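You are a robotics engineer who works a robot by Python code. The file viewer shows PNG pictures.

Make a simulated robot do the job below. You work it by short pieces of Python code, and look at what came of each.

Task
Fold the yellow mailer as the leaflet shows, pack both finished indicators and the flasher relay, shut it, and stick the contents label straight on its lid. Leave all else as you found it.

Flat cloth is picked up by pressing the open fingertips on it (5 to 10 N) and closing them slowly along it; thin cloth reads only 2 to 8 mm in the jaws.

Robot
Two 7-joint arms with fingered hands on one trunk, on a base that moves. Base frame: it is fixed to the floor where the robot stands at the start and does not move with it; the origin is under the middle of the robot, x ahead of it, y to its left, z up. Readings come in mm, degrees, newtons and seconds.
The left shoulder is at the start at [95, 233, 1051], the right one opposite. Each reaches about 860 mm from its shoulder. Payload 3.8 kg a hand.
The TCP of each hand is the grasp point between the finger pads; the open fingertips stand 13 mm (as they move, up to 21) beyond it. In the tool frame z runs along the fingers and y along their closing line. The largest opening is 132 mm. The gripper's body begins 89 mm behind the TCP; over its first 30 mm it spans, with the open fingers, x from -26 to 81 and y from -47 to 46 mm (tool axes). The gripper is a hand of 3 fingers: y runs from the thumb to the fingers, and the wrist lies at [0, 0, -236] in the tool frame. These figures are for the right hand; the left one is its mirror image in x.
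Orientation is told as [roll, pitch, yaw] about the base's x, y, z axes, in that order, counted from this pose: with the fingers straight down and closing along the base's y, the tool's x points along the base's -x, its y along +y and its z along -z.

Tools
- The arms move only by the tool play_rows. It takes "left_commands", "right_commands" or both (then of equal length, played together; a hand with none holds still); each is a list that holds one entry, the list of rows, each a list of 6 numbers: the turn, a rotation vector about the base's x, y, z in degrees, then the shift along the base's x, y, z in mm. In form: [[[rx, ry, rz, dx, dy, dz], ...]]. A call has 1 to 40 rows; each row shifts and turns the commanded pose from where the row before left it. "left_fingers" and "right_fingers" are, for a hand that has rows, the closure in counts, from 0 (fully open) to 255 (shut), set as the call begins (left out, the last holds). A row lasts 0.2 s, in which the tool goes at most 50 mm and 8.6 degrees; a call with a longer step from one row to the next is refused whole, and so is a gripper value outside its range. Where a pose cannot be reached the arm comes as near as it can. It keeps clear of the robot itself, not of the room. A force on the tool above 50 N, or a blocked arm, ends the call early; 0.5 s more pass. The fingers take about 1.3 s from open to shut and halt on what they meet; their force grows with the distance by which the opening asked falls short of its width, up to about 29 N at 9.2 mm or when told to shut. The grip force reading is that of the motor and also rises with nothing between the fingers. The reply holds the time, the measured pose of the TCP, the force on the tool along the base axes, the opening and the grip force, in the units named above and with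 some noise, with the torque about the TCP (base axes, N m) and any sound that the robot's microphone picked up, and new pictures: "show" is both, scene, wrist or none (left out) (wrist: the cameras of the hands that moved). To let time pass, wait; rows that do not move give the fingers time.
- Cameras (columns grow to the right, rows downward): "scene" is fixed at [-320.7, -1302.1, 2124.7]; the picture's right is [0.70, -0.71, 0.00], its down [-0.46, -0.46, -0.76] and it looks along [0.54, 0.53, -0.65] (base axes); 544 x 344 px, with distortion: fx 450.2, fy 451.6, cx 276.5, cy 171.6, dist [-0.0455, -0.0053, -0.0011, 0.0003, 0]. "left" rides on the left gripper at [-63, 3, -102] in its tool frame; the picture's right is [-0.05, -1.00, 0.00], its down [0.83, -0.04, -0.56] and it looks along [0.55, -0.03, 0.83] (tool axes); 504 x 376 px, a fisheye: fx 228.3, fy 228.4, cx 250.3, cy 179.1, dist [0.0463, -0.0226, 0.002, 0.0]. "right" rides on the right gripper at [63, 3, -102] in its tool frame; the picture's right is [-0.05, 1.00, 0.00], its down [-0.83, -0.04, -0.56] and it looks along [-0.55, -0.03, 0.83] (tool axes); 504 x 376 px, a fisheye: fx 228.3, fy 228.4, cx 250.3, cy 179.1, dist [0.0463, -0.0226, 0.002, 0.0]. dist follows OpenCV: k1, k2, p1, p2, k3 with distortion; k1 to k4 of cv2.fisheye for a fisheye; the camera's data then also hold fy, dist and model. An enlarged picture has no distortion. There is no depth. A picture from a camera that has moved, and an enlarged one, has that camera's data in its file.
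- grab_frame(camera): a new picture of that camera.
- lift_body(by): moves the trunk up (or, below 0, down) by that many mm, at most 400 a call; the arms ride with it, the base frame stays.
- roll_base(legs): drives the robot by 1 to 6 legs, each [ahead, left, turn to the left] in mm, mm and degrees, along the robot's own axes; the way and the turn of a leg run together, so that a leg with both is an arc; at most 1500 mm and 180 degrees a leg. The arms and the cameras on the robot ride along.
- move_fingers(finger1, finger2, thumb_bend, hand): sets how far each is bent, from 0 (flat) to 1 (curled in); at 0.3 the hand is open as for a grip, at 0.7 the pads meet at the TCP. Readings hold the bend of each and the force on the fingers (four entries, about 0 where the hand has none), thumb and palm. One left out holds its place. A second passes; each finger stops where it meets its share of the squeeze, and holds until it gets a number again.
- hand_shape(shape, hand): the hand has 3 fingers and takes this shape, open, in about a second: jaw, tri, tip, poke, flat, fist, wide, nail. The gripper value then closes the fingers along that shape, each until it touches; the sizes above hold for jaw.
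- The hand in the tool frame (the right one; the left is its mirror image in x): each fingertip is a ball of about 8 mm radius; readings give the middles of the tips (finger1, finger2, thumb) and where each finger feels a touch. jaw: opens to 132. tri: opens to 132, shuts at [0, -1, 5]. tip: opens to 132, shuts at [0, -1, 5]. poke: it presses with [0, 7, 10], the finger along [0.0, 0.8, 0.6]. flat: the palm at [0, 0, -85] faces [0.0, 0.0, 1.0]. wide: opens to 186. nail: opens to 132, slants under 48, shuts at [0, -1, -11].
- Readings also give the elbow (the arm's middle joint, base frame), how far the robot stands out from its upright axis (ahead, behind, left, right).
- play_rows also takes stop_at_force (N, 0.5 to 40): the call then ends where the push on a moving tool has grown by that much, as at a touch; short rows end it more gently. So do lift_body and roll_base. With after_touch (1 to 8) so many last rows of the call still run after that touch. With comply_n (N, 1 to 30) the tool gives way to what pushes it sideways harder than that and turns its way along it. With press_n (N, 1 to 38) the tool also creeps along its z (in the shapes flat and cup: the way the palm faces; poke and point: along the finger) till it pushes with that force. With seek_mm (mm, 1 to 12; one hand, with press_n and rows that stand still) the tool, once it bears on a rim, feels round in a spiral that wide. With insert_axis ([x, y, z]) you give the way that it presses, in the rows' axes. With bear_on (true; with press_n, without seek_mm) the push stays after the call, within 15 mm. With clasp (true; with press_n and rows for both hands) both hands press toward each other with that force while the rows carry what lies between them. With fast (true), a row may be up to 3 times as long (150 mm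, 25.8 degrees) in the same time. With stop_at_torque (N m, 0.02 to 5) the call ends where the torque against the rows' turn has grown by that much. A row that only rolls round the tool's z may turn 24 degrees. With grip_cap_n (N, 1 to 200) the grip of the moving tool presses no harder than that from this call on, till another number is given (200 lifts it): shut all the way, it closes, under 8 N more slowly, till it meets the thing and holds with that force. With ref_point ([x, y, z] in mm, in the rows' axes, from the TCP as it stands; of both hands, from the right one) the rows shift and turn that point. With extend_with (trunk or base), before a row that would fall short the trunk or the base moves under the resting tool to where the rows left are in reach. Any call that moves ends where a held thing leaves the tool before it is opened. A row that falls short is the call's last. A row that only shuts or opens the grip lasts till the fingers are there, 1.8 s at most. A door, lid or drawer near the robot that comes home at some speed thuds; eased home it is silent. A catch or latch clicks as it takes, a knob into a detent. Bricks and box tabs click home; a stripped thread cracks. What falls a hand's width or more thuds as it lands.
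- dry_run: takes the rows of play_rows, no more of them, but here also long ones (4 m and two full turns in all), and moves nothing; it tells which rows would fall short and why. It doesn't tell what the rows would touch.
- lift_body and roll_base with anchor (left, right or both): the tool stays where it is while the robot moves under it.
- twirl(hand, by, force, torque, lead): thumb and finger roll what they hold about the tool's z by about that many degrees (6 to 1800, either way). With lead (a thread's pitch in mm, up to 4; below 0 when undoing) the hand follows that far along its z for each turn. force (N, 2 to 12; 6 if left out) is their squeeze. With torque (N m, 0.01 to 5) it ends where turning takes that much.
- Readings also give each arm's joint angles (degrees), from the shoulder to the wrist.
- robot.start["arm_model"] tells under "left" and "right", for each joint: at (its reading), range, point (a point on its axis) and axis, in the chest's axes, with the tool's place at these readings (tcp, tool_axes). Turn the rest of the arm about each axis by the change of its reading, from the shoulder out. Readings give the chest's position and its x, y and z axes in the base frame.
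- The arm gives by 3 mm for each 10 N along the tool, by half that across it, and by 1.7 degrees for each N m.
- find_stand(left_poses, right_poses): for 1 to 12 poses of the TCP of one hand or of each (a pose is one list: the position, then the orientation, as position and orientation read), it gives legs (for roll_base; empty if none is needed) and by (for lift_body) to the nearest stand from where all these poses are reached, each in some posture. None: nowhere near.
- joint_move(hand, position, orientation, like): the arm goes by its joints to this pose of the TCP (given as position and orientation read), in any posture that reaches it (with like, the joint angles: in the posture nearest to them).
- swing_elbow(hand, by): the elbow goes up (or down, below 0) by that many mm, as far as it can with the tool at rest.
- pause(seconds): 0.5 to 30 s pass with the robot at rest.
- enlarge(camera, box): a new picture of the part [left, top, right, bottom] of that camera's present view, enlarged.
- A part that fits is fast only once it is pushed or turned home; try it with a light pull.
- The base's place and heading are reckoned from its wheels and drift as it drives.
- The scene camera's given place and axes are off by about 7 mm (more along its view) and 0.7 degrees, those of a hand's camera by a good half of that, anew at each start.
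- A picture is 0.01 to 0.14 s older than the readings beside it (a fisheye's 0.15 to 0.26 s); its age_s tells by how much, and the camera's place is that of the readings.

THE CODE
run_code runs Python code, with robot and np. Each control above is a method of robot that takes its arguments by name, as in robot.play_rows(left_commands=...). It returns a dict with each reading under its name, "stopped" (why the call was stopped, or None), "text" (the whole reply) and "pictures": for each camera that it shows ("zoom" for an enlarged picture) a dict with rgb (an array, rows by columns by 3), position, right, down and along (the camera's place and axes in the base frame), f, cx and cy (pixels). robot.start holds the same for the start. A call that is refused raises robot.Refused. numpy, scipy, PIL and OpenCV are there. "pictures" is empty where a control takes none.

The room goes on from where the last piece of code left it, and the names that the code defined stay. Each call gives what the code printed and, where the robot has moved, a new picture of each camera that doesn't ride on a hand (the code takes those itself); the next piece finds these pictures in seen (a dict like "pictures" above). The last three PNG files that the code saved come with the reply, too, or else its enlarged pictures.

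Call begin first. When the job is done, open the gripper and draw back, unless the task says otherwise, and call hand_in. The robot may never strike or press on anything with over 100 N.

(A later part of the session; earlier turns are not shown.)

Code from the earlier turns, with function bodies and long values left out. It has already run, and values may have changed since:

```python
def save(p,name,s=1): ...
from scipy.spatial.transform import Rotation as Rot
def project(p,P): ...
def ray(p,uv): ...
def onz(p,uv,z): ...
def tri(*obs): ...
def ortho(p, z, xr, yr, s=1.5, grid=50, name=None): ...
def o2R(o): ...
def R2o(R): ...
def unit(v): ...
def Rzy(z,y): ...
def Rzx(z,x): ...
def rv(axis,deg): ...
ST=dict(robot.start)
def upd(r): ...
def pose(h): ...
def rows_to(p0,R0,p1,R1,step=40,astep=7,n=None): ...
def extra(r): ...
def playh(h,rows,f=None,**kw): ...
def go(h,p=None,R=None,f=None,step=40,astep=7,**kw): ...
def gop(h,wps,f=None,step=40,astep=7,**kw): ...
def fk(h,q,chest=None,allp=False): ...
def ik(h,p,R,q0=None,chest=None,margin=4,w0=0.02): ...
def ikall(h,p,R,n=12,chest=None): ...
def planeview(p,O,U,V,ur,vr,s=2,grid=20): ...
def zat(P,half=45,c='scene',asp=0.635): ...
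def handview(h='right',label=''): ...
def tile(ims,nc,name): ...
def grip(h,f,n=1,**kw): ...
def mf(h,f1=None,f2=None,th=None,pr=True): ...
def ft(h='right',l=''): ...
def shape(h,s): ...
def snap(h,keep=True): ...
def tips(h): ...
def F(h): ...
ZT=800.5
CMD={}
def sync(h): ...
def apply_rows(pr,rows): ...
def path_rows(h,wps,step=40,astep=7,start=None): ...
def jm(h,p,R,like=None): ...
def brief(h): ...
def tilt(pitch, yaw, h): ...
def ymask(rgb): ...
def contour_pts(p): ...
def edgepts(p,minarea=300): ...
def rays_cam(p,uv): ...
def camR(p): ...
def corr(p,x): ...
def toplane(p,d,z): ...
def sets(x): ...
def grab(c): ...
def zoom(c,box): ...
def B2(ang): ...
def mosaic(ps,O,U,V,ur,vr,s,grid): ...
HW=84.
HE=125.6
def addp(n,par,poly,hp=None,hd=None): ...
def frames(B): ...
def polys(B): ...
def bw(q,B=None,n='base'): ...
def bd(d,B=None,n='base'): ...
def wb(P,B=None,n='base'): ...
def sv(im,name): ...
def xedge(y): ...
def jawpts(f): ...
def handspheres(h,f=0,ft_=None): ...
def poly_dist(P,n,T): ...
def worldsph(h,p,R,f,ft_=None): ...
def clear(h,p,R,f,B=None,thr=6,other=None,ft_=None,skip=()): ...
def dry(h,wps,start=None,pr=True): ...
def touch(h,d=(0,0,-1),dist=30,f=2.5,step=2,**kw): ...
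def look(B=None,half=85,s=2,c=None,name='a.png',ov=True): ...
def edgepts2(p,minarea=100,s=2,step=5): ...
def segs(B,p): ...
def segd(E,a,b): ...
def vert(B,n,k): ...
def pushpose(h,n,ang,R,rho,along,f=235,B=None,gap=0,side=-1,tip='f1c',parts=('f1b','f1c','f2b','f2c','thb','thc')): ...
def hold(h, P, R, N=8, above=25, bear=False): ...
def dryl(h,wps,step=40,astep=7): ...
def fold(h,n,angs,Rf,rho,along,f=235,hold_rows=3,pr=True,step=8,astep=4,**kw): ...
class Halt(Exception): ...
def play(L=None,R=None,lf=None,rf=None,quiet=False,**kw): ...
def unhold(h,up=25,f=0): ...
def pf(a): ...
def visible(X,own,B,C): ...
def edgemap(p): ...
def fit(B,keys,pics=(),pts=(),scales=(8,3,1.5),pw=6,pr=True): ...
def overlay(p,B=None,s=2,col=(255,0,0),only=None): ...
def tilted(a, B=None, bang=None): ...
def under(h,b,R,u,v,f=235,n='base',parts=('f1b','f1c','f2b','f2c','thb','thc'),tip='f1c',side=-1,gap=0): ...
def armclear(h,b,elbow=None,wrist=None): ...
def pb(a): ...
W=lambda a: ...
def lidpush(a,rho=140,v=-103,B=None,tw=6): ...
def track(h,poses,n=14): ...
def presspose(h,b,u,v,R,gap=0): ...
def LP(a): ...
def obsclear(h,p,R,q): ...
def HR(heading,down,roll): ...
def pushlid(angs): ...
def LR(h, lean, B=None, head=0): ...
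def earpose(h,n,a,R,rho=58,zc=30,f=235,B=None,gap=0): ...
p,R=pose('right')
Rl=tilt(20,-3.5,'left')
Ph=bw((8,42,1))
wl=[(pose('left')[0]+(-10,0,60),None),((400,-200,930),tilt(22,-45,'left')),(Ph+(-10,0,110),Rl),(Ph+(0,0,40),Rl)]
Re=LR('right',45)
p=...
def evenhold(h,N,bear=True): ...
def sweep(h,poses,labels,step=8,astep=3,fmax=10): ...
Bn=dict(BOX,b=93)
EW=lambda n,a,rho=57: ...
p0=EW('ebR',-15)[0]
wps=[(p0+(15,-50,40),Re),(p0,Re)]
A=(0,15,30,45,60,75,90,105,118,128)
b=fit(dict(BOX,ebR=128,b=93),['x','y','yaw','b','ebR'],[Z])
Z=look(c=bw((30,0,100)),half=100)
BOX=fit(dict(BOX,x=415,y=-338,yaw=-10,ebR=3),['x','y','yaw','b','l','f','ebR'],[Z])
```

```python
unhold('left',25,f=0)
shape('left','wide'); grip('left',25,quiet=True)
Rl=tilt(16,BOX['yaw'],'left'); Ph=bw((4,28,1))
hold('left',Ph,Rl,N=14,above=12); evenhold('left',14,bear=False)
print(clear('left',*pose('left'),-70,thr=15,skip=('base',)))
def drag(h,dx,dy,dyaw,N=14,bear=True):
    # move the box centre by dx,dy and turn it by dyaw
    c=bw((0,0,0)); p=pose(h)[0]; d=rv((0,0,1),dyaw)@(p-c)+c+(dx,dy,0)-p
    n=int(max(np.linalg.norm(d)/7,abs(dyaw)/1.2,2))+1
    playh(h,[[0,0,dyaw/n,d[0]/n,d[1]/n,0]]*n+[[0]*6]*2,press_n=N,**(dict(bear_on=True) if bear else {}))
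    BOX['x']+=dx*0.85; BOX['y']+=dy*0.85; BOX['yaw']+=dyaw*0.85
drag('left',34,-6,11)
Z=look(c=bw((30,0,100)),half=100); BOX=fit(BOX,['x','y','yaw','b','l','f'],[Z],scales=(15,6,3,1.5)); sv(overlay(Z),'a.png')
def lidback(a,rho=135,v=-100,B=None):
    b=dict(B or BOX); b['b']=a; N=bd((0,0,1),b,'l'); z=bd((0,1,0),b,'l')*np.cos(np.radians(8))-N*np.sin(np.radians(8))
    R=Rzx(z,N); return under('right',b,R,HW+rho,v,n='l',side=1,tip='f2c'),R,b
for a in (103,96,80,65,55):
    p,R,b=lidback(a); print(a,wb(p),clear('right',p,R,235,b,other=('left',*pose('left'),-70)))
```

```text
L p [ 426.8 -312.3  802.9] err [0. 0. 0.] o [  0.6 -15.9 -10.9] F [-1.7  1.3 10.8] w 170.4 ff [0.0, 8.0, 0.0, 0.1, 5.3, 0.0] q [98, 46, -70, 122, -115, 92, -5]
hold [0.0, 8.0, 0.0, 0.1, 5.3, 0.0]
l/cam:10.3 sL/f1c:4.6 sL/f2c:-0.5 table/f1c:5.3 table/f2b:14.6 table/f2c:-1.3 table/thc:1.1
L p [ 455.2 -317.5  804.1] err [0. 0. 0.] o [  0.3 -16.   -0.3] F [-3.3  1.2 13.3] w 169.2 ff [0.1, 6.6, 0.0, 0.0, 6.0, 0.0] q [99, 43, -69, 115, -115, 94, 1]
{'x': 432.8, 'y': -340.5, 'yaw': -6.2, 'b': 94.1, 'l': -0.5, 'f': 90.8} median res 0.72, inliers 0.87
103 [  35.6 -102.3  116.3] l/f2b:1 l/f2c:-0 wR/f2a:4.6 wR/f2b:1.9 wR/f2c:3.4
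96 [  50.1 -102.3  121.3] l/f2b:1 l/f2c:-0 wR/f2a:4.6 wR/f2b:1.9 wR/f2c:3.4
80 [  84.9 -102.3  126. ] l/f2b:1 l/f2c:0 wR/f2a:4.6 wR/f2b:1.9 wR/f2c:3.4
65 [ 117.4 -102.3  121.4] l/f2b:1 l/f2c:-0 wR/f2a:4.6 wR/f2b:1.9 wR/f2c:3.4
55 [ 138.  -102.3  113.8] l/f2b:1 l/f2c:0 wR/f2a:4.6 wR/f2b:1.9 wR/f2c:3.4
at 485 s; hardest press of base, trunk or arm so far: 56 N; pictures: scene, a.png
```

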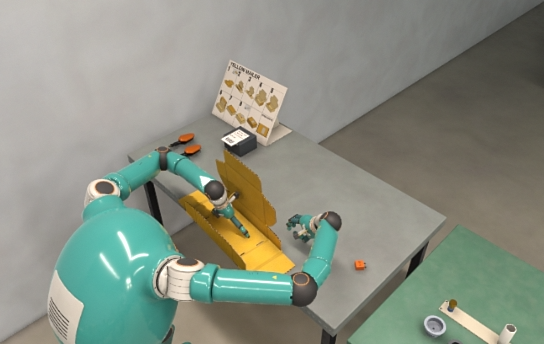

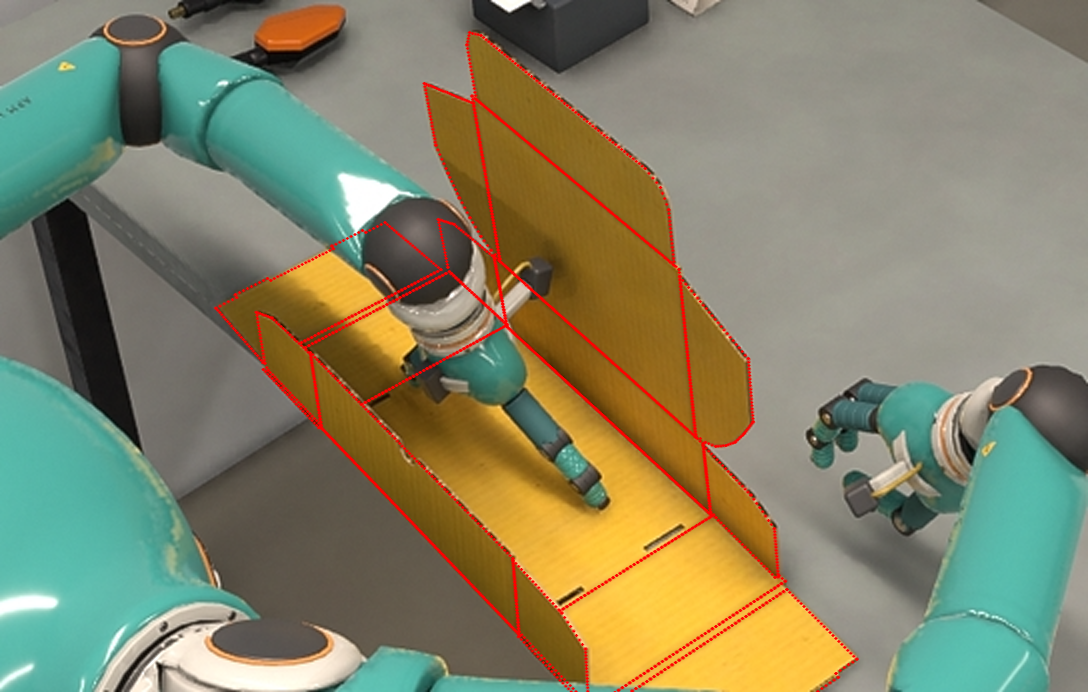

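```python
p,R,b=lidback(104)
wps=[(bw((100,-255,110)),Re),(p-R[:,2]*130,R),(p,R)]
def checkpath(h,wps,f,B=None,thr=6,other=None,n=6,skip=()):
    p0,R0=CMD[h]
    for k,(p1,R1) in enumerate(wps):
        w=Rot.from_matrix(R1@R0.T).as_rotvec()
        for t in np.linspace(0,1,n+1)[1:]:
            s=clear(h,p0+(np.array(p1)-p0)*t,Rot.from_rotvec(w*t).as_matrix()@R0,f,B,thr,other,skip=skip)
            if s: print('  near',k,round(t,2),s)
        p0,R0=np.array(p1,float),R1
checkpath('right',wps,235,other=('left',*pose('left'),-70))
assert dry('right',wps+[lidback(a)[:2] for a in (80,60)])
gop('right',wps,step=20)
A=(90,80,70,62)
sweep('right',[lidback(a)[:2] for a in A],A)
gop('right',[lidback(a)[:2] for a in (75,90,103)],step=8,astep=3)
Z=look(c=bw((30,0,100)),half=100); BOX=fit(dict(BOX,b=85),['x','y','yaw','b','l','f'],[Z],scales=(15,6,3,1.5)); sv(overlay(Z),'a.png')
```

```text
every row is in reach
R p [ 454.4 -447.8  916.6] err [-0.6 -1.9 -0.8] o [ 91.8 -13.5 -14.4] F [-0.7 -0.3  0.1] w 10.3 ff [0.0, 0.0, 0.0, 0.0, 0.1, 0.1] q [56, 79, -51, 114, 14, 32, 41]
90 F [-0.2 -0.6 -0. ] [0.1, 0.0, 0.0, 0.1, 0.0, 0.0] other [ 456.2 -316.6  803.6] [-2.1  0.8 14.3]
80 F [-0.3 -0.1  0. ] [0.1, 0.2, 0.0, 0.0, 0.1, 0.0] other [ 456.2 -316.6  803.6] [-1.7  0.9 14.4]
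70 F [-0.1 -0.1 -0.2] [0.0, 0.2, 0.0, 0.1, 0.0, 0.0] other [ 456.3 -316.6  803.5] [-2.1  1.2 14.4]
62 F [-0.4 -0.4 -0.1] [0.1, 0.6, 0.0, 0.1, 0.1, 0.0] other [ 456.3 -316.6  803.5] [-2.2  0.4 14.7]
R p [ 456.2 -446.2  917.1] err [-0.8 -0.1 -1.2] o [ 91.5 -12.5 -14.5] F [ 0.   0.6 -0.2] w 10.5 ff [0.0, 0.0, 0.0, 0.0, 0.0, 0.0] q [57, 79, -51, 115, 14, 31, 41]
{'x': 433.1, 'y': -340.3, 'yaw': -6.3, 'b': 74.9, 'l': -1.7, 'f': 90.5} median res 0.77, inliers 0.78
at 499 s; hardest press of base, trunk or arm so far: 56 N; pictures: scene, a.png
```

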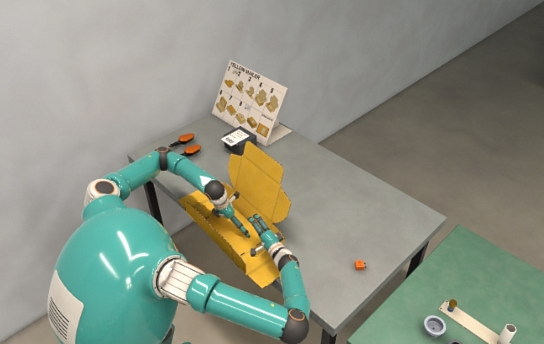

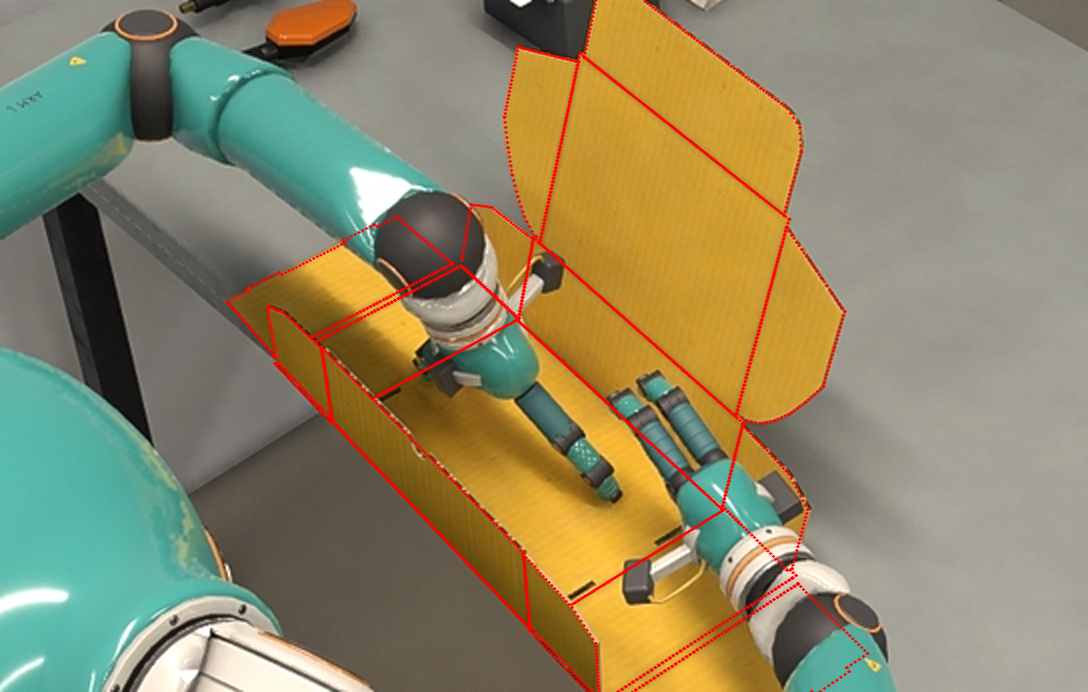

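```python
def EW(h,n,a,rho=58,B=None):
    sg=-1 if n[1]=='f' else 1
    R=LR(h,np.interp(a,[20,80],[32,45]),head=sg*np.interp(a,[20,80],[15,0]))
    p,b=earpose(h,n,a,R,rho=rho,zc=np.interp(a,[30,90],[9,20]),B=B)
    # keep the lowest part off the side panel
    P,r,nm=worldsph(h,p,R,235); p=p+(0,0,max(0,ZT+6-(P[:,2]-r).min()))
    return p,R,b
Bn=dict(BOX,b=81)
for a in (-15,0,20,40,60,90,110,130):
    p,R,b=EW('right','ebR',a,B=Bn); print(a,wb(p),clear('right',p,R,235,b,other=('left',*pose('left'),-70),thr=8))
p,R=pose('right'); p0,R0,_=EW('right','ebR',-18,B=dict(BOX))
wps=[(p-R[:,2]*140,R),(bw((125,-260,100)),R0),(p0+bd((10,-45,25)),R0),(p0,R0)]
checkpath('right',wps,235,other=('left',*pose('left'),-70))
assert dry('right',wps+[EW('right','ebR',a,B=Bn)[:2] for a in (30,60,90,130)])
gop('right',wps,step=20)
A=(0,12,24,36,48,60)
sweep('right',[EW('right','ebR',a,B=Bn)[:2] for a in A],A,fmax=6)
Z=look(c=bw((20,-60,60)),half=70); b=fit(dict(BOX,ebR=60,b=82),['x','y','yaw','b','ebR'],[Z]); sv(overlay(Z,b),'a.png')
```

```text
-15 [ 128.  -167.    20.3] ebR/f1a:-0.4 ebR/f1b:-0.8 ebR/f1c:4.3 table/thc:6
0 [ 119.6 -176.9   20.3] ebR/f1a:-0.8 ebR/f1b:-0.9 ebR/f1c:3.1 table/thc:6
20 [ 101.9 -187.4   20.3] ebR/f1a:-1.3 ebR/f1b:-0.7 ebR/f1c:1.5 table/thc:6
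40 [  77.8 -189.3   20.8] ebR/f1a:2.2 ebR/f1b:-0.1 ebR/f1c:0.4 sR/thc:3.5 pR/thc:5.9 iR/thc:7.6 table/thc:6
60 [  54.6 -181.2   28.1] ebR/f1b:-0 ebR/f1c:0.5
90 [  29.8 -149.9   38. ] ebR/f1b:-0 ebR/f1c:0.5 ebR/f2b:-0 ebR/f2c:0.5
110 [  23.  -129.3   39.1] ebR/f2b:-0 ebR/f2c:0.5
130 [  24.9 -105.5   38.8] ebR/f2b:-0 ebR/f2c:0.5 hand/f1c-thb:26.5
  near 3 1.0 wR/palm:4.6
every row is in reach
R p [ 549.8 -515.9  819.7] err [ 0.7  1.3 -2.6] o [31.6 -0.1  8.7] F [0.3 0.4 0. ] w 10.5 ff [0.0, 0.0, 0.0, 0.0, 0.0, 0.1] q [95, 66, -68, 82, -63, 70, 112]
0 F [0.3 0.7 0.4] [0.2, 0.1, 0.1, 0.0, 0.7, 0.0] other [ 456.4 -316.6  803.5] [-1.9  0.6 13.5]
12 F [0.8 0.2 1.3] [0.2, 0.0, 0.1, 0.1, 1.6, 0.0] other [ 456.5 -316.7  803.5] [-1.9  1.  13.6]
24 F [1.4 0.1 1.6] [1.1, 0.1, 0.0, 0.0, 1.7, 0.0] other [ 456.5 -316.7  803.5] [-1.6  0.4 13.7]
36 F [ 4.1 -1.5  2.1] [3.4, 0.0, 0.1, 0.0, 3.6, 0.0] other [ 455.7 -317.9  804.2] [-3.1  0.1 14.1]
48 F [ 3.9 -2.5  0.3] [1.9, 0.1, 0.0, 0.0, 0.0, 0.0] other [ 456.  -317.8  803.7] [-2.8  1.1 13. ]
60 F [ 2.7 -3.  -1.9] [4.3, 0.0, 0.0, 0.1, 0.0, 0.0] other [ 456.  -317.5  803.8] [-2.4  1.7 13.4]
{'x': 424.5, 'y': -337.6, 'yaw': -10.8, 'b': 93.7, 'ebR': 39.9} median res 0.70, inliers 0.81
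at 511 s; hardest press of base, trunk or arm so far: 56 N; pictures: scene, a.png
```

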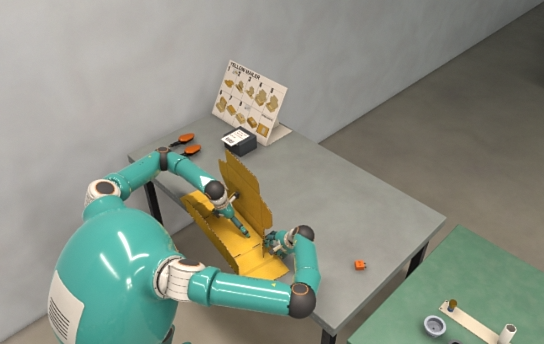

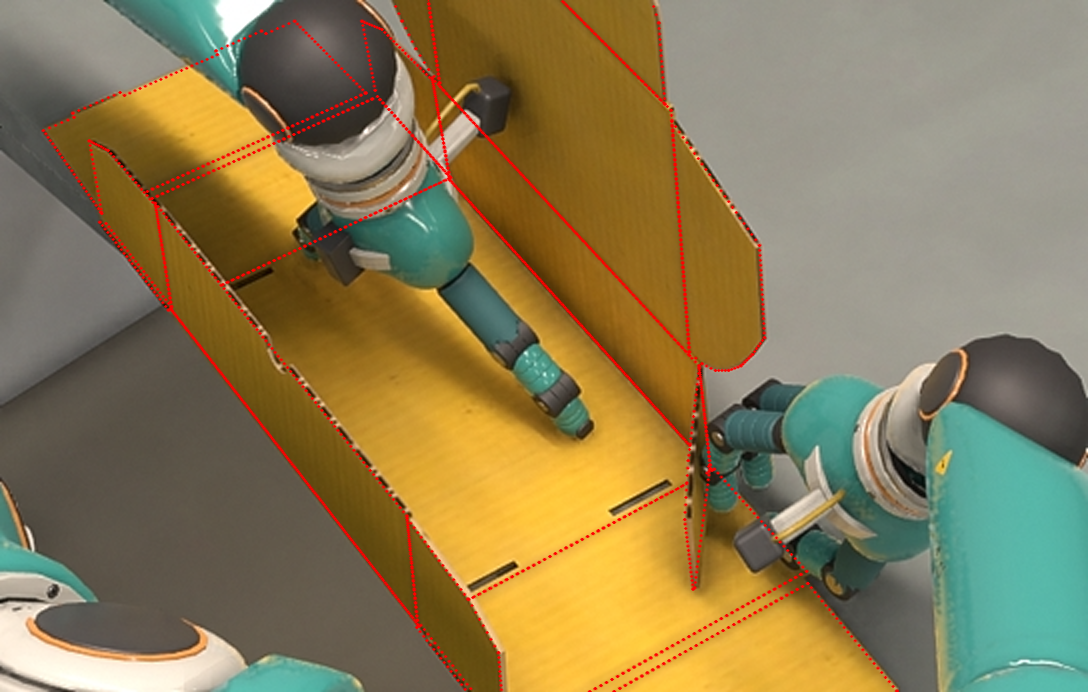

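```python
BOX.update({k:b[k] for k in('x','y','yaw')},b=92)
playh('left',[[0]*6]*6,press_n=30,bear_on=True)
Bn=dict(BOX,b=91)
A=(50,62,75,90)
sweep('right',[EW('right','ebR',a,rho=60,B=Bn)[:2] for a in A],A,fmax=7)
Z=look(c=bw((20,-60,60)),half=70); b=fit(dict(BOX,ebR=88),['x','y','yaw','b','ebR'],[Z]); sv(overlay(Z,b),'a.png')
```

```text
L p [ 457.2 -317.7  802.4] err [0. 0. 0.] o [  0.6 -16.1  -0.2] F [-6.8  1.9 26.5] w 171.6 ff [0.1, 16.9, 0.0, 0.1, 12.0, 0.1] q [99, 43, -69, 114, -116, 94, 1]
50 F [ 9.6 -6.2  3.5] [10.1, 0.0, 0.0, 0.0, 0.2, 0.1] other [ 456.2 -318.   801.9] [-8.7  2.8 29.1]
force
{'x': 421.7, 'y': -336.3, 'yaw': -12.3, 'b': 93.3, 'ebR': 96.8} median res 0.75, inliers 0.79
at 514 s; hardest press of base, trunk or arm so far: 56 N; pictures: scene, a.png
```

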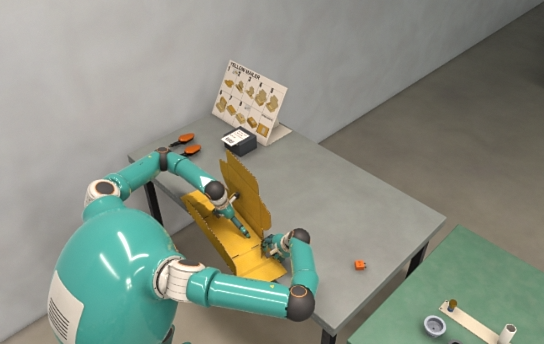

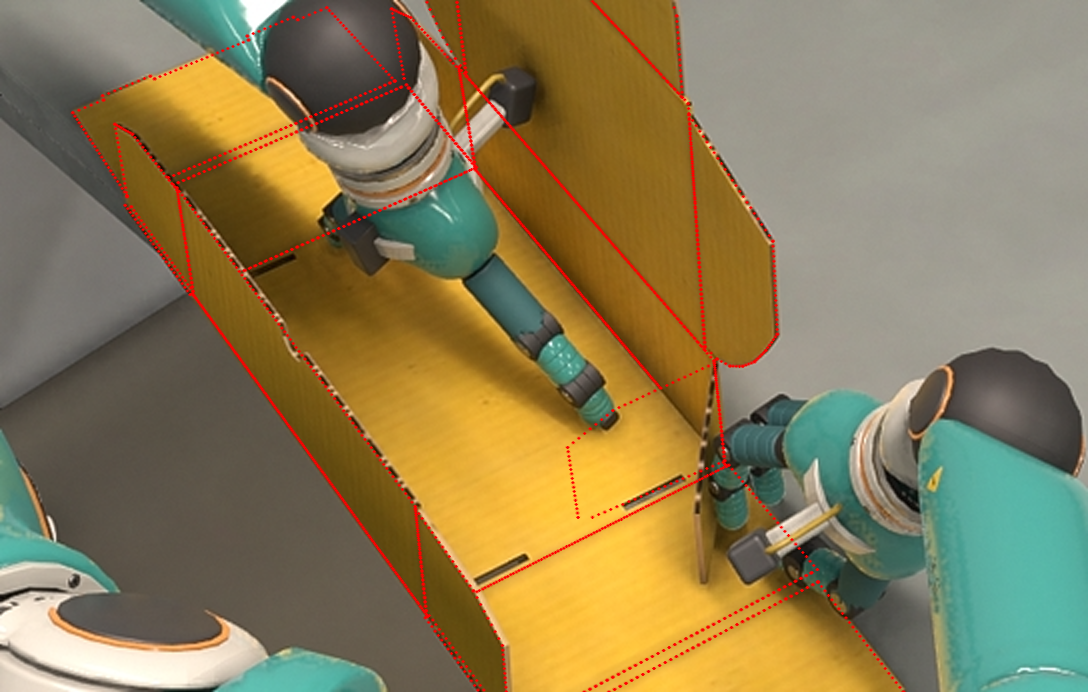

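```python
print(ST.get('right_touch'))
BOX.update({k:b[k] for k in('x','y','yaw')})
p=pose('right')[0]
go('right',p+bd((28,-22,8)),step=6)
Z=look(c=bw((20,-60,60)),half=70); BOX=fit(dict(BOX,ebR=20,b=90),['x','y','yaw','b','ebR'],[Z]); sv(overlay(Z),'a.png')
def EW(h,n,a,rho=60,B=None,hmax=42):
    sg=-1 if n[1]=='f' else 1
    R=LR(h,56,head=sg*np.clip(90-a,-15,hmax))
    b=dict(B or BOX); b[n]=a; s_=1 if n[2]=='L' else -1
    tipn='f1c' if ((sg>0)==(a<100)) else 'f2c'
    p=under(h,b,R,sg*(HW+30),s_*(HE+rho),235,n=n,tip='f1c' if sg<0 else 'f2c')
    P,r,nm=worldsph(h,p,R,235); p=p+(0,0,max(0,ZT+8-(P[:,2]-r).min()))
    return p,R,b
Bn=dict(BOX,b=90)
for a in (0,20,40,60,90,110,130):
    p,R,b=EW('right','ebR',a,rho=68,B=Bn); print(a,wb(p),clear('right',p,R,235,b,other=('left',*pose('left'),-70),thr=8))
```

```text
[[17.7, 33.9, -5.9], None, None]
R p [ 474.8 -558.5  829.5] err [-0.4  0.6 -2.1] o [38.1 -0.1 -3.2] F [ 0.7  0.2 -1.1] w 11.0 ff [0.0, 0.0, 0.0, 0.1, 0.0, 0.1] q [83, 86, -64, 105, -57, 55, 119]
{'x': 422.0, 'y': -336.7, 'yaw': -12.2, 'b': 90.4, 'ebR': 23.0} median res 0.70, inliers 0.86
0 [  91.2 -208.7   31.2] ebR/f1b:0.1 ebR/f1c:0.5 ebR/f2b:-0 ebR/f2c:0.5 ebR/thc:2.2
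20 [  67.4 -207.9   31.2] ebR/f1b:0.7 ebR/f1c:1.2 ebR/f2b:0 ebR/f2c:0.5 ebR/thc:7.3
40 [  45.3 -199.1   31.2] ebR/f1b:4.6 ebR/f1c:5.1 ebR/f2b:0 ebR/f2c:0.5 iR/tha:6.3 iR/thb:7.1
60 [  24.4 -182.4   31.2] ebR/f1b:6.6 ebR/f1c:7.1 ebR/f2b:0 ebR/f2c:0.5 iR/tha:5.5 iR/thb:6.5
90 [   4.  -145.    31.2] ebR/f1b:6.6 ebR/f1c:7.1 ebR/f2b:0 ebR/f2c:0.5 sR/tha:5.5 sR/thb:6.5 pR/tha:5.6 pR/thb:6.6 iR/tha:7.4
110 [   2.7 -117.7   31.2] efR/cam:0.1 ebR/f1b:7.9 ebR/f2b:0 ebR/f2c:0.5 sR/tha:5.5 sR/thb:6.5
130 [ 11.5 -95.5  31.2] efR/cam:1.6 ebR/f2b:-0 ebR/f2c:0.5 sR/tha:5.5 sR/thb:6.5 hand/f2c-thb:21.9
at 517 s; hardest press of base, trunk or arm so far: 56 N; pictures: scene, a.png
```

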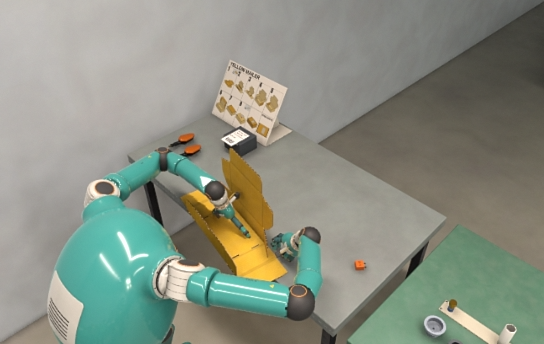

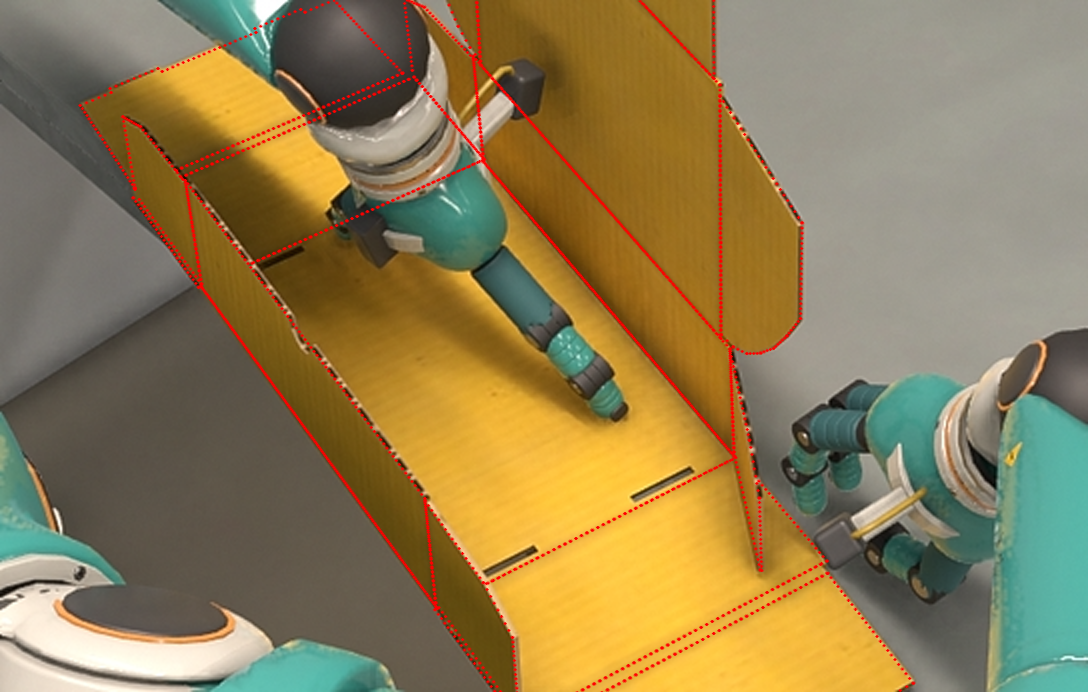

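```python
ax=pose('left')[1][:,1]
playh('left',[list(ax*1.5)+[0,0,0]]*4+[[0]*6]*4,press_n=28,bear_on=True)
Z=look(c=bw((20,-60,60)),half=70); BOX=fit(dict(BOX,b=87),['x','y','yaw','b','ebR'],[Z])
def EW(h,n,a,rho=64,B=None,hmax=42,hmin=8):
    sg=-1 if n[1]=='f' else 1
    R=LR(h,56,head=sg*np.clip(90-a,hmin,hmax))
    b=dict(B or BOX); b[n]=a; s_=1 if n[2]=='L' else -1
    p=under(h,b,R,sg*(HW+32),s_*(HE+rho),235,n=n,tip='f1c' if sg<0 else 'f2c')
    P,r,nm=worldsph(h,p,R,235); p=p+(0,0,max(0,ZT+9-(P[:,2]-r).min()))
    return p,R,b
Bn=dict(BOX,b=89)
for a in (10,40,90,110,130):
    p,R,b=EW('right','ebR',a,B=Bn); print(a,wb(p),clear('right',p,R,235,b,other=('left',*pose('left'),-70),thr=5))
p0,R0,_=EW('right','ebR',10,B=Bn)
wps=[(p0+bd((15,-20,15)),R0),(p0,R0)]
checkpath('right',wps,235)
assert dry('right',wps+[EW('right','ebR',a,B=Bn)[:2] for a in (30,60,90,130)])
gop('right',wps,step=15)
A=(25,37,50,62,75,90)
sweep('right',[EW('right','ebR',a,B=Bn)[:2] for a in A],A,fmax=6)
Z=look(c=bw((20,-60,60)),half=70); b=fit(dict(BOX,ebR=85),['x','y','yaw','b','ebR'],[Z]); sv(overlay(Z,b),'a.png')
```

```text
L p [ 457.4 -319.2  801.2] err [0. 0. 0.] o [  0.4 -10.5  -0.5] F [-6.2  1.4 27.3] w 170.5 ff [6.8, 8.5, 0.0, 0.0, 12.7, 0.0] q [99, 42, -67, 110, -110, 94, -3]
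{'x': 422.1, 'y': -336.5, 'yaw': -12.1, 'b': 88.4, 'ebR': 22.5} median res 0.65, inliers 0.86
10 [  80.9 -205.5   32.2] ebR/f1b:-2.9 ebR/f1c:-2.8 ebR/f2b:-0.1 ebR/f2c:0.4 ebR/thc:4
40 [  48.6 -196.2   32.2] ebR/f1b:1.4 ebR/f1c:1.9 ebR/f2b:-0.1 ebR/f2c:0.4
90 [  10.  -146.5   32.2] ebR/f2b:0 ebR/f2c:0.5
110 [  10.5 -123.9   32.2] ebR/f2b:0 ebR/f2c:0.5
130 [  18.8 -102.8   32.2] ebR/f2b:0.1 ebR/f2c:0.6 hand/f2c-thb:23.3
  near 1 1.0 ebR/f1b:3 ebR/f1c:3.5
every row is in reach
R p [ 457.8 -553.2  833.1] err [-0.3  1.2 -1.1] o [55.4 -0.1 29.9] F [-0.1  1.1 -0.5] w 11.0 ff [0.0, 0.0, 0.1, 0.0, 0.1, 0.0] q [81, 70, -59, 77, -41, 88, 80]
25 F [ 0.1 -0.5  0.1] [0.3, 0.1, 0.0, 0.0, 0.0, 0.0] other [ 457.7 -319.2  801.1] [-6.2  1.2 28.1]
37 F [-0.1 -0.5  0. ] [0.5, 0.0, 0.0, 0.0, 0.1, 0.0] other [ 457.7 -319.2  801.1] [-6.   1.4 28.2]
50 F [ 1.2 -0.9 -0.2] [0.0, 1.0, 0.0, 0.0, 0.0, 0.1] other [ 457.7 -319.2  801.1] [-5.7  1.  28.2]
62 F [-0.2 -0.7 -0.8] [0.1, 0.9, 0.1, 0.1, 0.0, 0.0] other [ 457.8 -319.2  801.2] [-5.8  1.3 28.5]
75 F [ 0.5 -0.6 -0.4] [0.0, 0.8, 0.1, 0.0, 0.0, 0.1] other [ 457.8 -319.2  801.2] [-5.8  0.6 28.5]
90 F [ 0.1 -0.8 -0.2] [0.0, 0.6, 0.0, 0.1, 0.1, 0.0] other [ 457.8 -319.3  801.2] [-5.8  0.9 28.7]
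{'x': 422.1, 'y': -336.5, 'yaw': -12.2, 'b': 86.7, 'ebR': 87.9} median res 0.81, inliers 0.75
at 528 s; hardest press of base, trunk or arm so far: 56 N; pictures: scene, a.png
```

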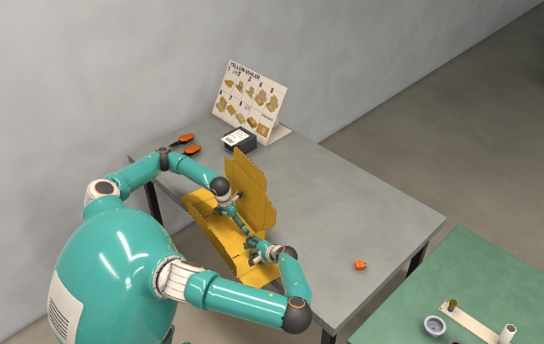

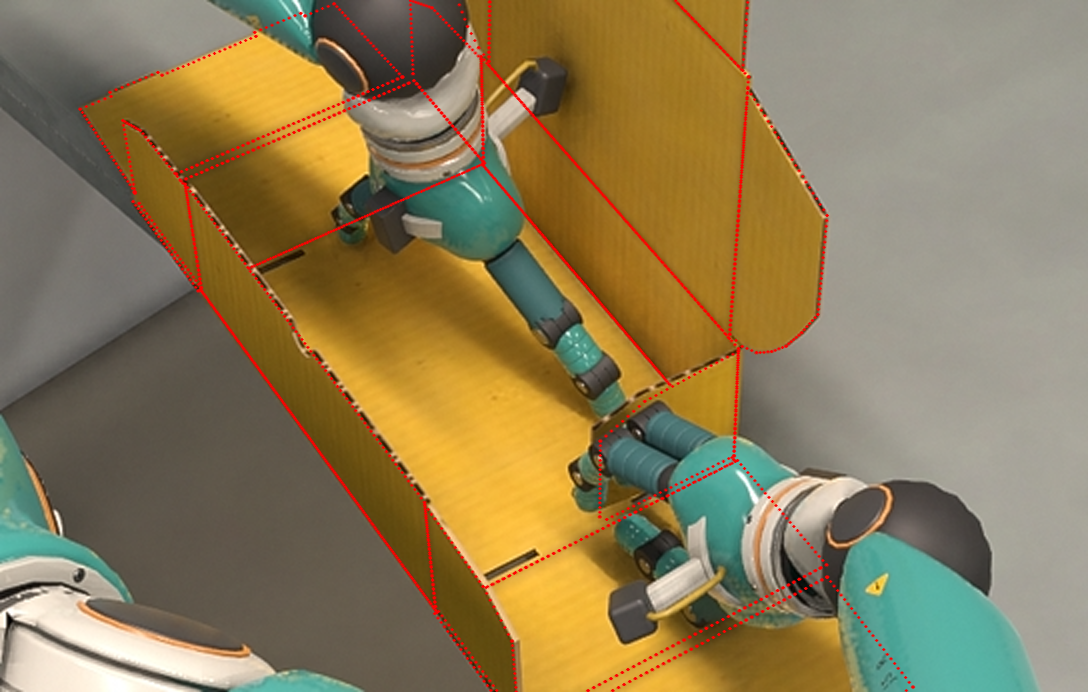

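```python
print(np.array([wb(t) for t in tips('left')]), clear('left',*pose('left'),-70,dict(BOX,ebR=128),thr=15,skip=('base',)))
A=(102,114,124)
sweep('right',[EW('right','ebR',a,B=Bn)[:2] for a in A],A,fmax=5)
Z=look(c=bw((20,-60,60)),half=70); b=fit(dict(BOX,ebR=122),['b','ebR'],[Z]); sv(overlay(Z,b),'b.png')
gop('right',[EW('right','ebR',a,B=Bn)[:2] for a in (110,95,80,70)],step=8,astep=3)
p,R=pose('right'); go('right',p+bd((0,-50,40)),quiet=True)
Z=look(c=bw((20,-60,60)),half=70); BOX=fit(dict(BOX,ebR=90),['x','y','yaw','b','ebR'],[Z]); sv(overlay(Z),'a.png')
```

```text
[[ 24.5 114.3   7.2]
 [ -1.2 114.3   5.7]
 [ 49.  -68.    7.4]] l/cam:-6.4 sL/f1c:4 sL/f2c:6.1 table/f1c:2.3 table/f2b:14.3 table/f2c:-2 table/thc:-0.2
102 F [-0.5 -0.9 -0.1] [0.1, 0.7, 0.0, 0.0, 0.1, 0.0] other [ 457.9 -319.3  801.2] [-5.9  1.1 28.4]
114 F [ 0.2 -0.5  0. ] [0.0, 0.9, 0.0, 0.0, 0.0, 0.0] other [ 457.9 -319.3  801.2] [-5.5  1.  28.2]
124 F [-0.5 -0.9 -0.1] [0.1, 0.7, 0.0, 0.0, 0.1, 0.0] other [ 457.9 -319.3  801.2] [-5.4  0.8 27.6]
{'b': 86.4, 'ebR': 124.4} median res 0.72, inliers 0.79
R p [ 407.  -505.8  831.9] err [ 1.2  1.  -2.3] o [55.8 -0.3  7.9] F [-0.2 -0.4 -0.4] w 10.1 ff [0.1, 0.1, 0.0, 0.0, 0.0, 0.0] q [70, 85, -58, 110, -39, 52, 96]
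{'x': 422.2, 'y': -336.6, 'yaw': -12.1, 'b': 85.7, 'ebR': 83.8} median res 0.74, inliers 0.81
at 534 s; hardest press of base, trunk or arm so far: 56 N; pictures: scene, b.png, a.png
```

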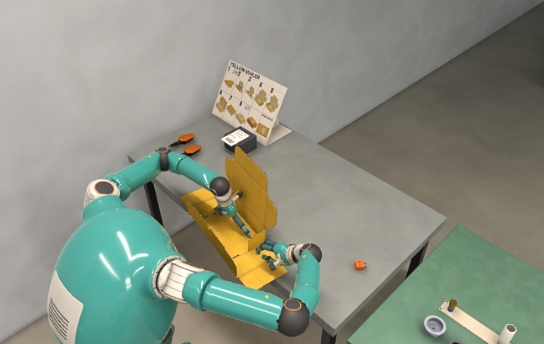

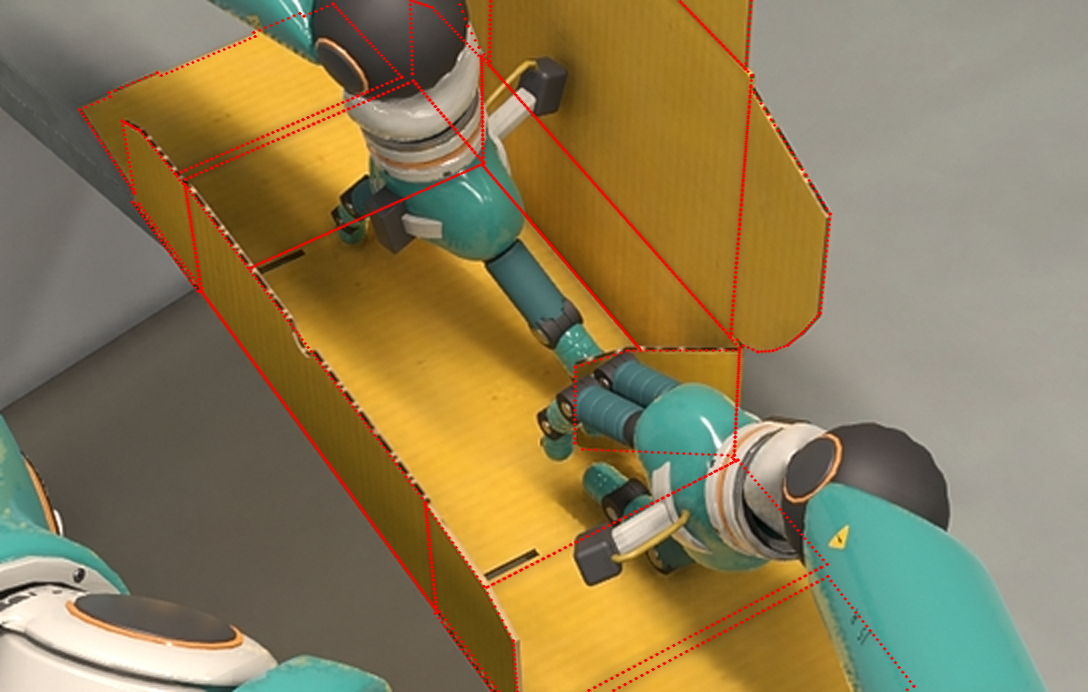

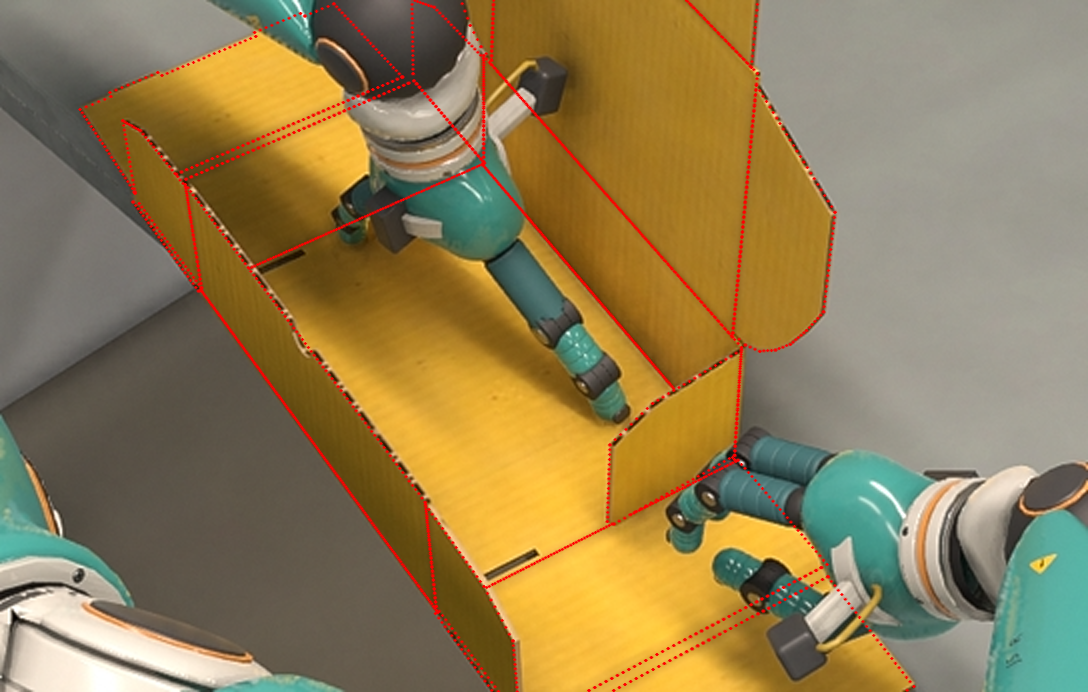

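```python
gop('right',[EW('right','ebR',a,B=Bn)[:2] for a in (75,90,105,120)],step=10,astep=3,quiet=True)
A=(128,135)
sweep('right',[EW('right','ebR',a,B=Bn)[:2] for a in A],A,fmax=5)
gop('right',[EW('right','ebR',a,B=Bn)[:2] for a in (120,105,90,78)],step=8,astep=3,quiet=True)
Z=look(c=bw((20,-60,60)),half=70); BOX=fit(dict(BOX,ebR=92),['b','ebR'],[Z])
def wallout(h,a,v,rho=58):
    b=dict(BOX,f=a); R=LR(h,50,head=14); return under(h,b,R,-(HW+rho),v,n='f',side=1,tip='f1c' if h=='right' else 'f1c'),R,b
for a in (100,90,75,65):
    p,R,b=wallout('right',a,-105); print(a,wb(p),clear('right',p,R,235,b,other=('left',*pose('left'),-70),thr=6))
wps=[(bw((-10,-160,55)),LR('right',52,head=12)),(bw((-42,-150,55)),LR('right',50,head=14)),wallout('right',102,-105)[:2]]
checkpath('right',wps,235,other=('left',*pose('left'),-70))
assert dry('right',wps+[wallout('right',65,-105)[:2]])
gop('right',wps,step=12,astep=4,quiet=True)
A=(88,78,68)
sweep('right',[wallout('right',a,-105)[:2] for a in A],A,fmax=6)
gop('right',[wallout('right',100,-105)[:2],(bw((-45,-200,110)),None)],step=12,quiet=True)
Z=look(c=bw((-20,-60,60)),half=70); BOX=fit(dict(BOX,f=80),['x','y','yaw','b','f','ebR','efR'],[Z]); sv(overlay(Z),'a.png')
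```

```text
128 F [-0.9 -0.6 -0.1] [0.1, 0.7, 0.0, 0.0, 0.0, 0.0] other [ 458.9 -318.7  802.2] [-4.7  0.7 28.4]
135 F [-0.4 -0.7 -0.2] [0.0, 0.9, 0.0, 0.1, 0.1, 0.0] other [ 458.9 -318.7  802.2] [-5.2  0.9 28.1]
{'b': 83.9, 'ebR': 94.7} median res 0.76, inliers 0.78
100 [ -46.5 -111.9   48.9] f/f1b:0 f/f1c:0.5
90 [ -59.8 -111.9   52.1] f/f1b:0 f/f1c:0.5
75 [ -76.2 -111.9   52.5] f/f1b:4.1 f/f1c:-0
65 [ -86.3 -111.9   50.5] f/f1c:0
every row is in reach
88 F [ 0.1  0.2 -0.2] [0.2, 0.0, 0.1, 0.0, 0.0, 0.1] other [ 459.  -318.7  802.2] [-4.8  0.7 28.2]
78 F [ 1.  -0.3 -0.4] [0.6, 0.0, 0.0, 0.0, 0.0, 0.0] other [ 459.  -318.7  802.2] [-4.9  0.8 28.9]
68 F [ 2.  -0.4 -0.1] [1.6, 0.0, 0.0, 0.0, 0.0, 0.1] other [ 459.  -318.7  802.2] [-5.1  0.5 29.1]
{'x': 421.9, 'y': -336.5, 'yaw': -12.1, 'b': 83.8, 'f': 80.6, 'ebR': 101.1, 'efR': -1.0} median res 0.73, inliers 0.78
at 550 s; hardest press of base, trunk or arm so far: 56 N; pictures: scene, a.png
```

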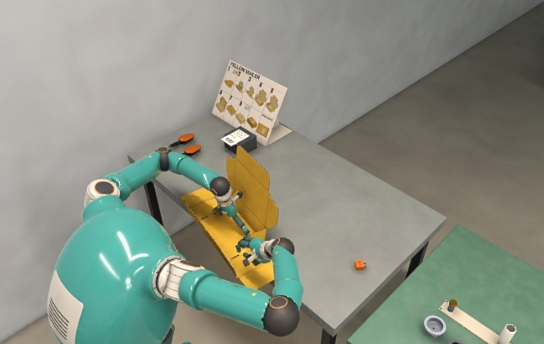

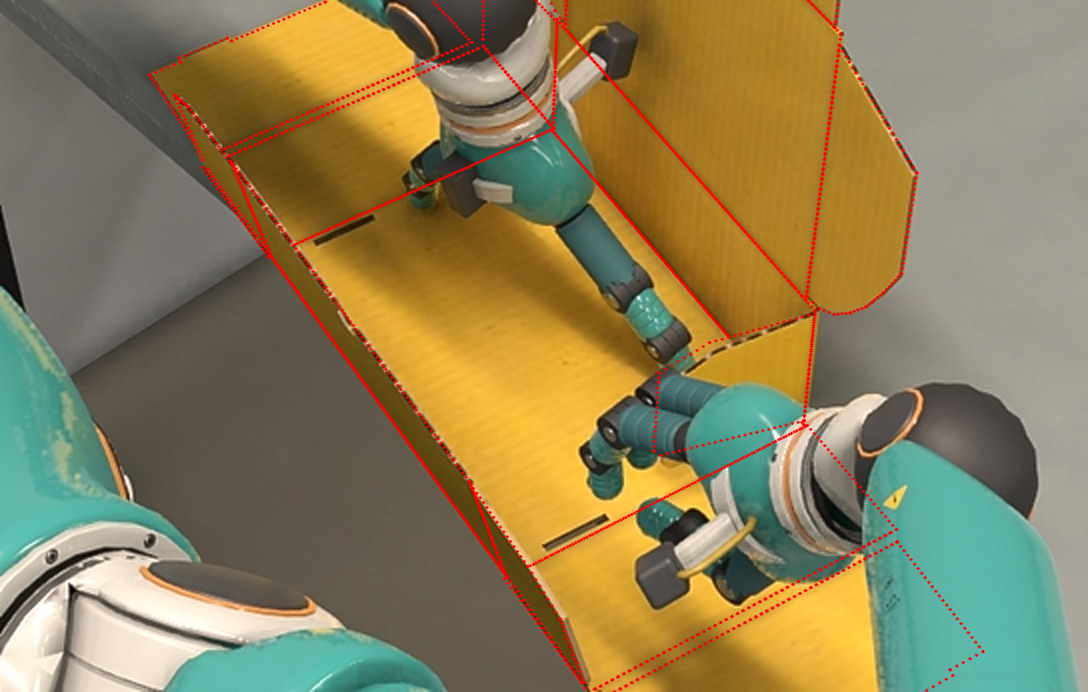

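```python
BOX['ebR']=94.7; BOX['efR']=0
go('right',bw((-60,-250,130)),quiet=True)
r=upd(robot.roll_base(legs=[[-100,0,0]],anchor='both')); extra(r); sync('left'); sync('right'); brief('left'); brief('right'); print(ST['robot x, y, heading'])
playh('left',[[0]*6]*6,press_n=25,bear_on=True)
Z=look(c=bw((-20,-60,60)),half=70); BOX=fit(BOX,['x','y','yaw','b','f','ebR'],[Z]); sv(overlay(Z),'a.png')
Bn=dict(BOX,f=87)
RH=lambda a: np.interp(a,[0,30,70,90],[48,54,54,50])
for a in (-15,0,20,40,70,90,110,135):
    p,R,b=EW('right','efR',a,rho=RH(a),B=Bn); print(a,wb(p),clear('right',p,R,235,b,other=('left',*pose('left'),-70),thr=6))
p0,R0,_=EW('right','efR',-22,rho=48,B=BOX)
wps=[(p0+bd((-15,-40,60)),R0),(p0,R0)]
checkpath('right',wps,235)
dry('right',wps+[EW('right','efR',a,rho=RH(a),B=Bn)[:2] for a in (30,60,90,130)])
```

```text
L p [ 457.3 -318.4  801.1] err [0. 0. 0.] o [  0.4 -10.4  -0.5] F [-3.5  0.2 25.8] w 171.1 ff [3.4, 12.2, 0.1, 0.0, 10.8, 0.1] q [102, 38, -67, 85, -109, 89, -22]
R p [ 307.7 -567.6  928. ] err [0. 0. 0.] o [49.5 -0.1  1.7] F [-0.4  0.2 -0.8] w 10.9 ff [0.0, 0.1, 0.0, 0.0, 0.0, 0.0] q [76, 101, -53, 114, -34, 59, 104]
[-124.2, -345.5, -0.3]
L p [ 457.4 -318.1  800.8] err [0. 0. 0.] o [  0.5 -10.4  -0.4] F [-2.9 -0.2 24.9] w 169.7 ff [1.3, 13.3, 0.0, 0.0, 9.8, 0.0] q [102, 38, -67, 85, -109, 89, -22]
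{'x': 421.9, 'y': -336.8, 'yaw': -12.1, 'b': 83.9, 'f': 79.9, 'ebR': 95.8} median res 0.74, inliers 0.81
-15 [-126.4 -178.7   32.2] efR/f2b:-0.5 efR/f2c:0
0 [-111.7 -188.7   32.2] efR/f2b:-0.5 efR/f2c:0
20 [ -86.1 -197.1   32.2] efR/f2b:-0.4 efR/f2c:0.1
40 [ -59.2 -191.    32.2] efR/f1b:3.1 efR/f1c:3.6 efR/f2b:-0.2 efR/f2c:0.3
70 [ -30.5 -166.7   32.2] efR/f1b:-0.1 efR/f1c:0.4 efR/f2b:-0.1 efR/f2c:0.4
90 [ -25.2 -146.5   32.2] efR/f1b:-0 efR/f1c:0.5 efR/f2b:3.3 efR/f2c:3.8
110 [ -25.  -128.5   32.2] efR/f1b:0.1 efR/f1c:0.6
135 [ -33.4 -107.7   32.2] efR/f1b:0.2 efR/f1c:0.2
right hand would fall short: row 1, 2, 3 (row 1: joint 4 at its end (1 is at the shoulder); short by 47.0 mm and 25.0 degrees; another posture of the arm reaches the last pose; with extend_with the robot looks for a place from which the rows are in reach)
at 555 s; hardest press of base, trunk or arm so far: 56 N; pictures: scene, a.png
```

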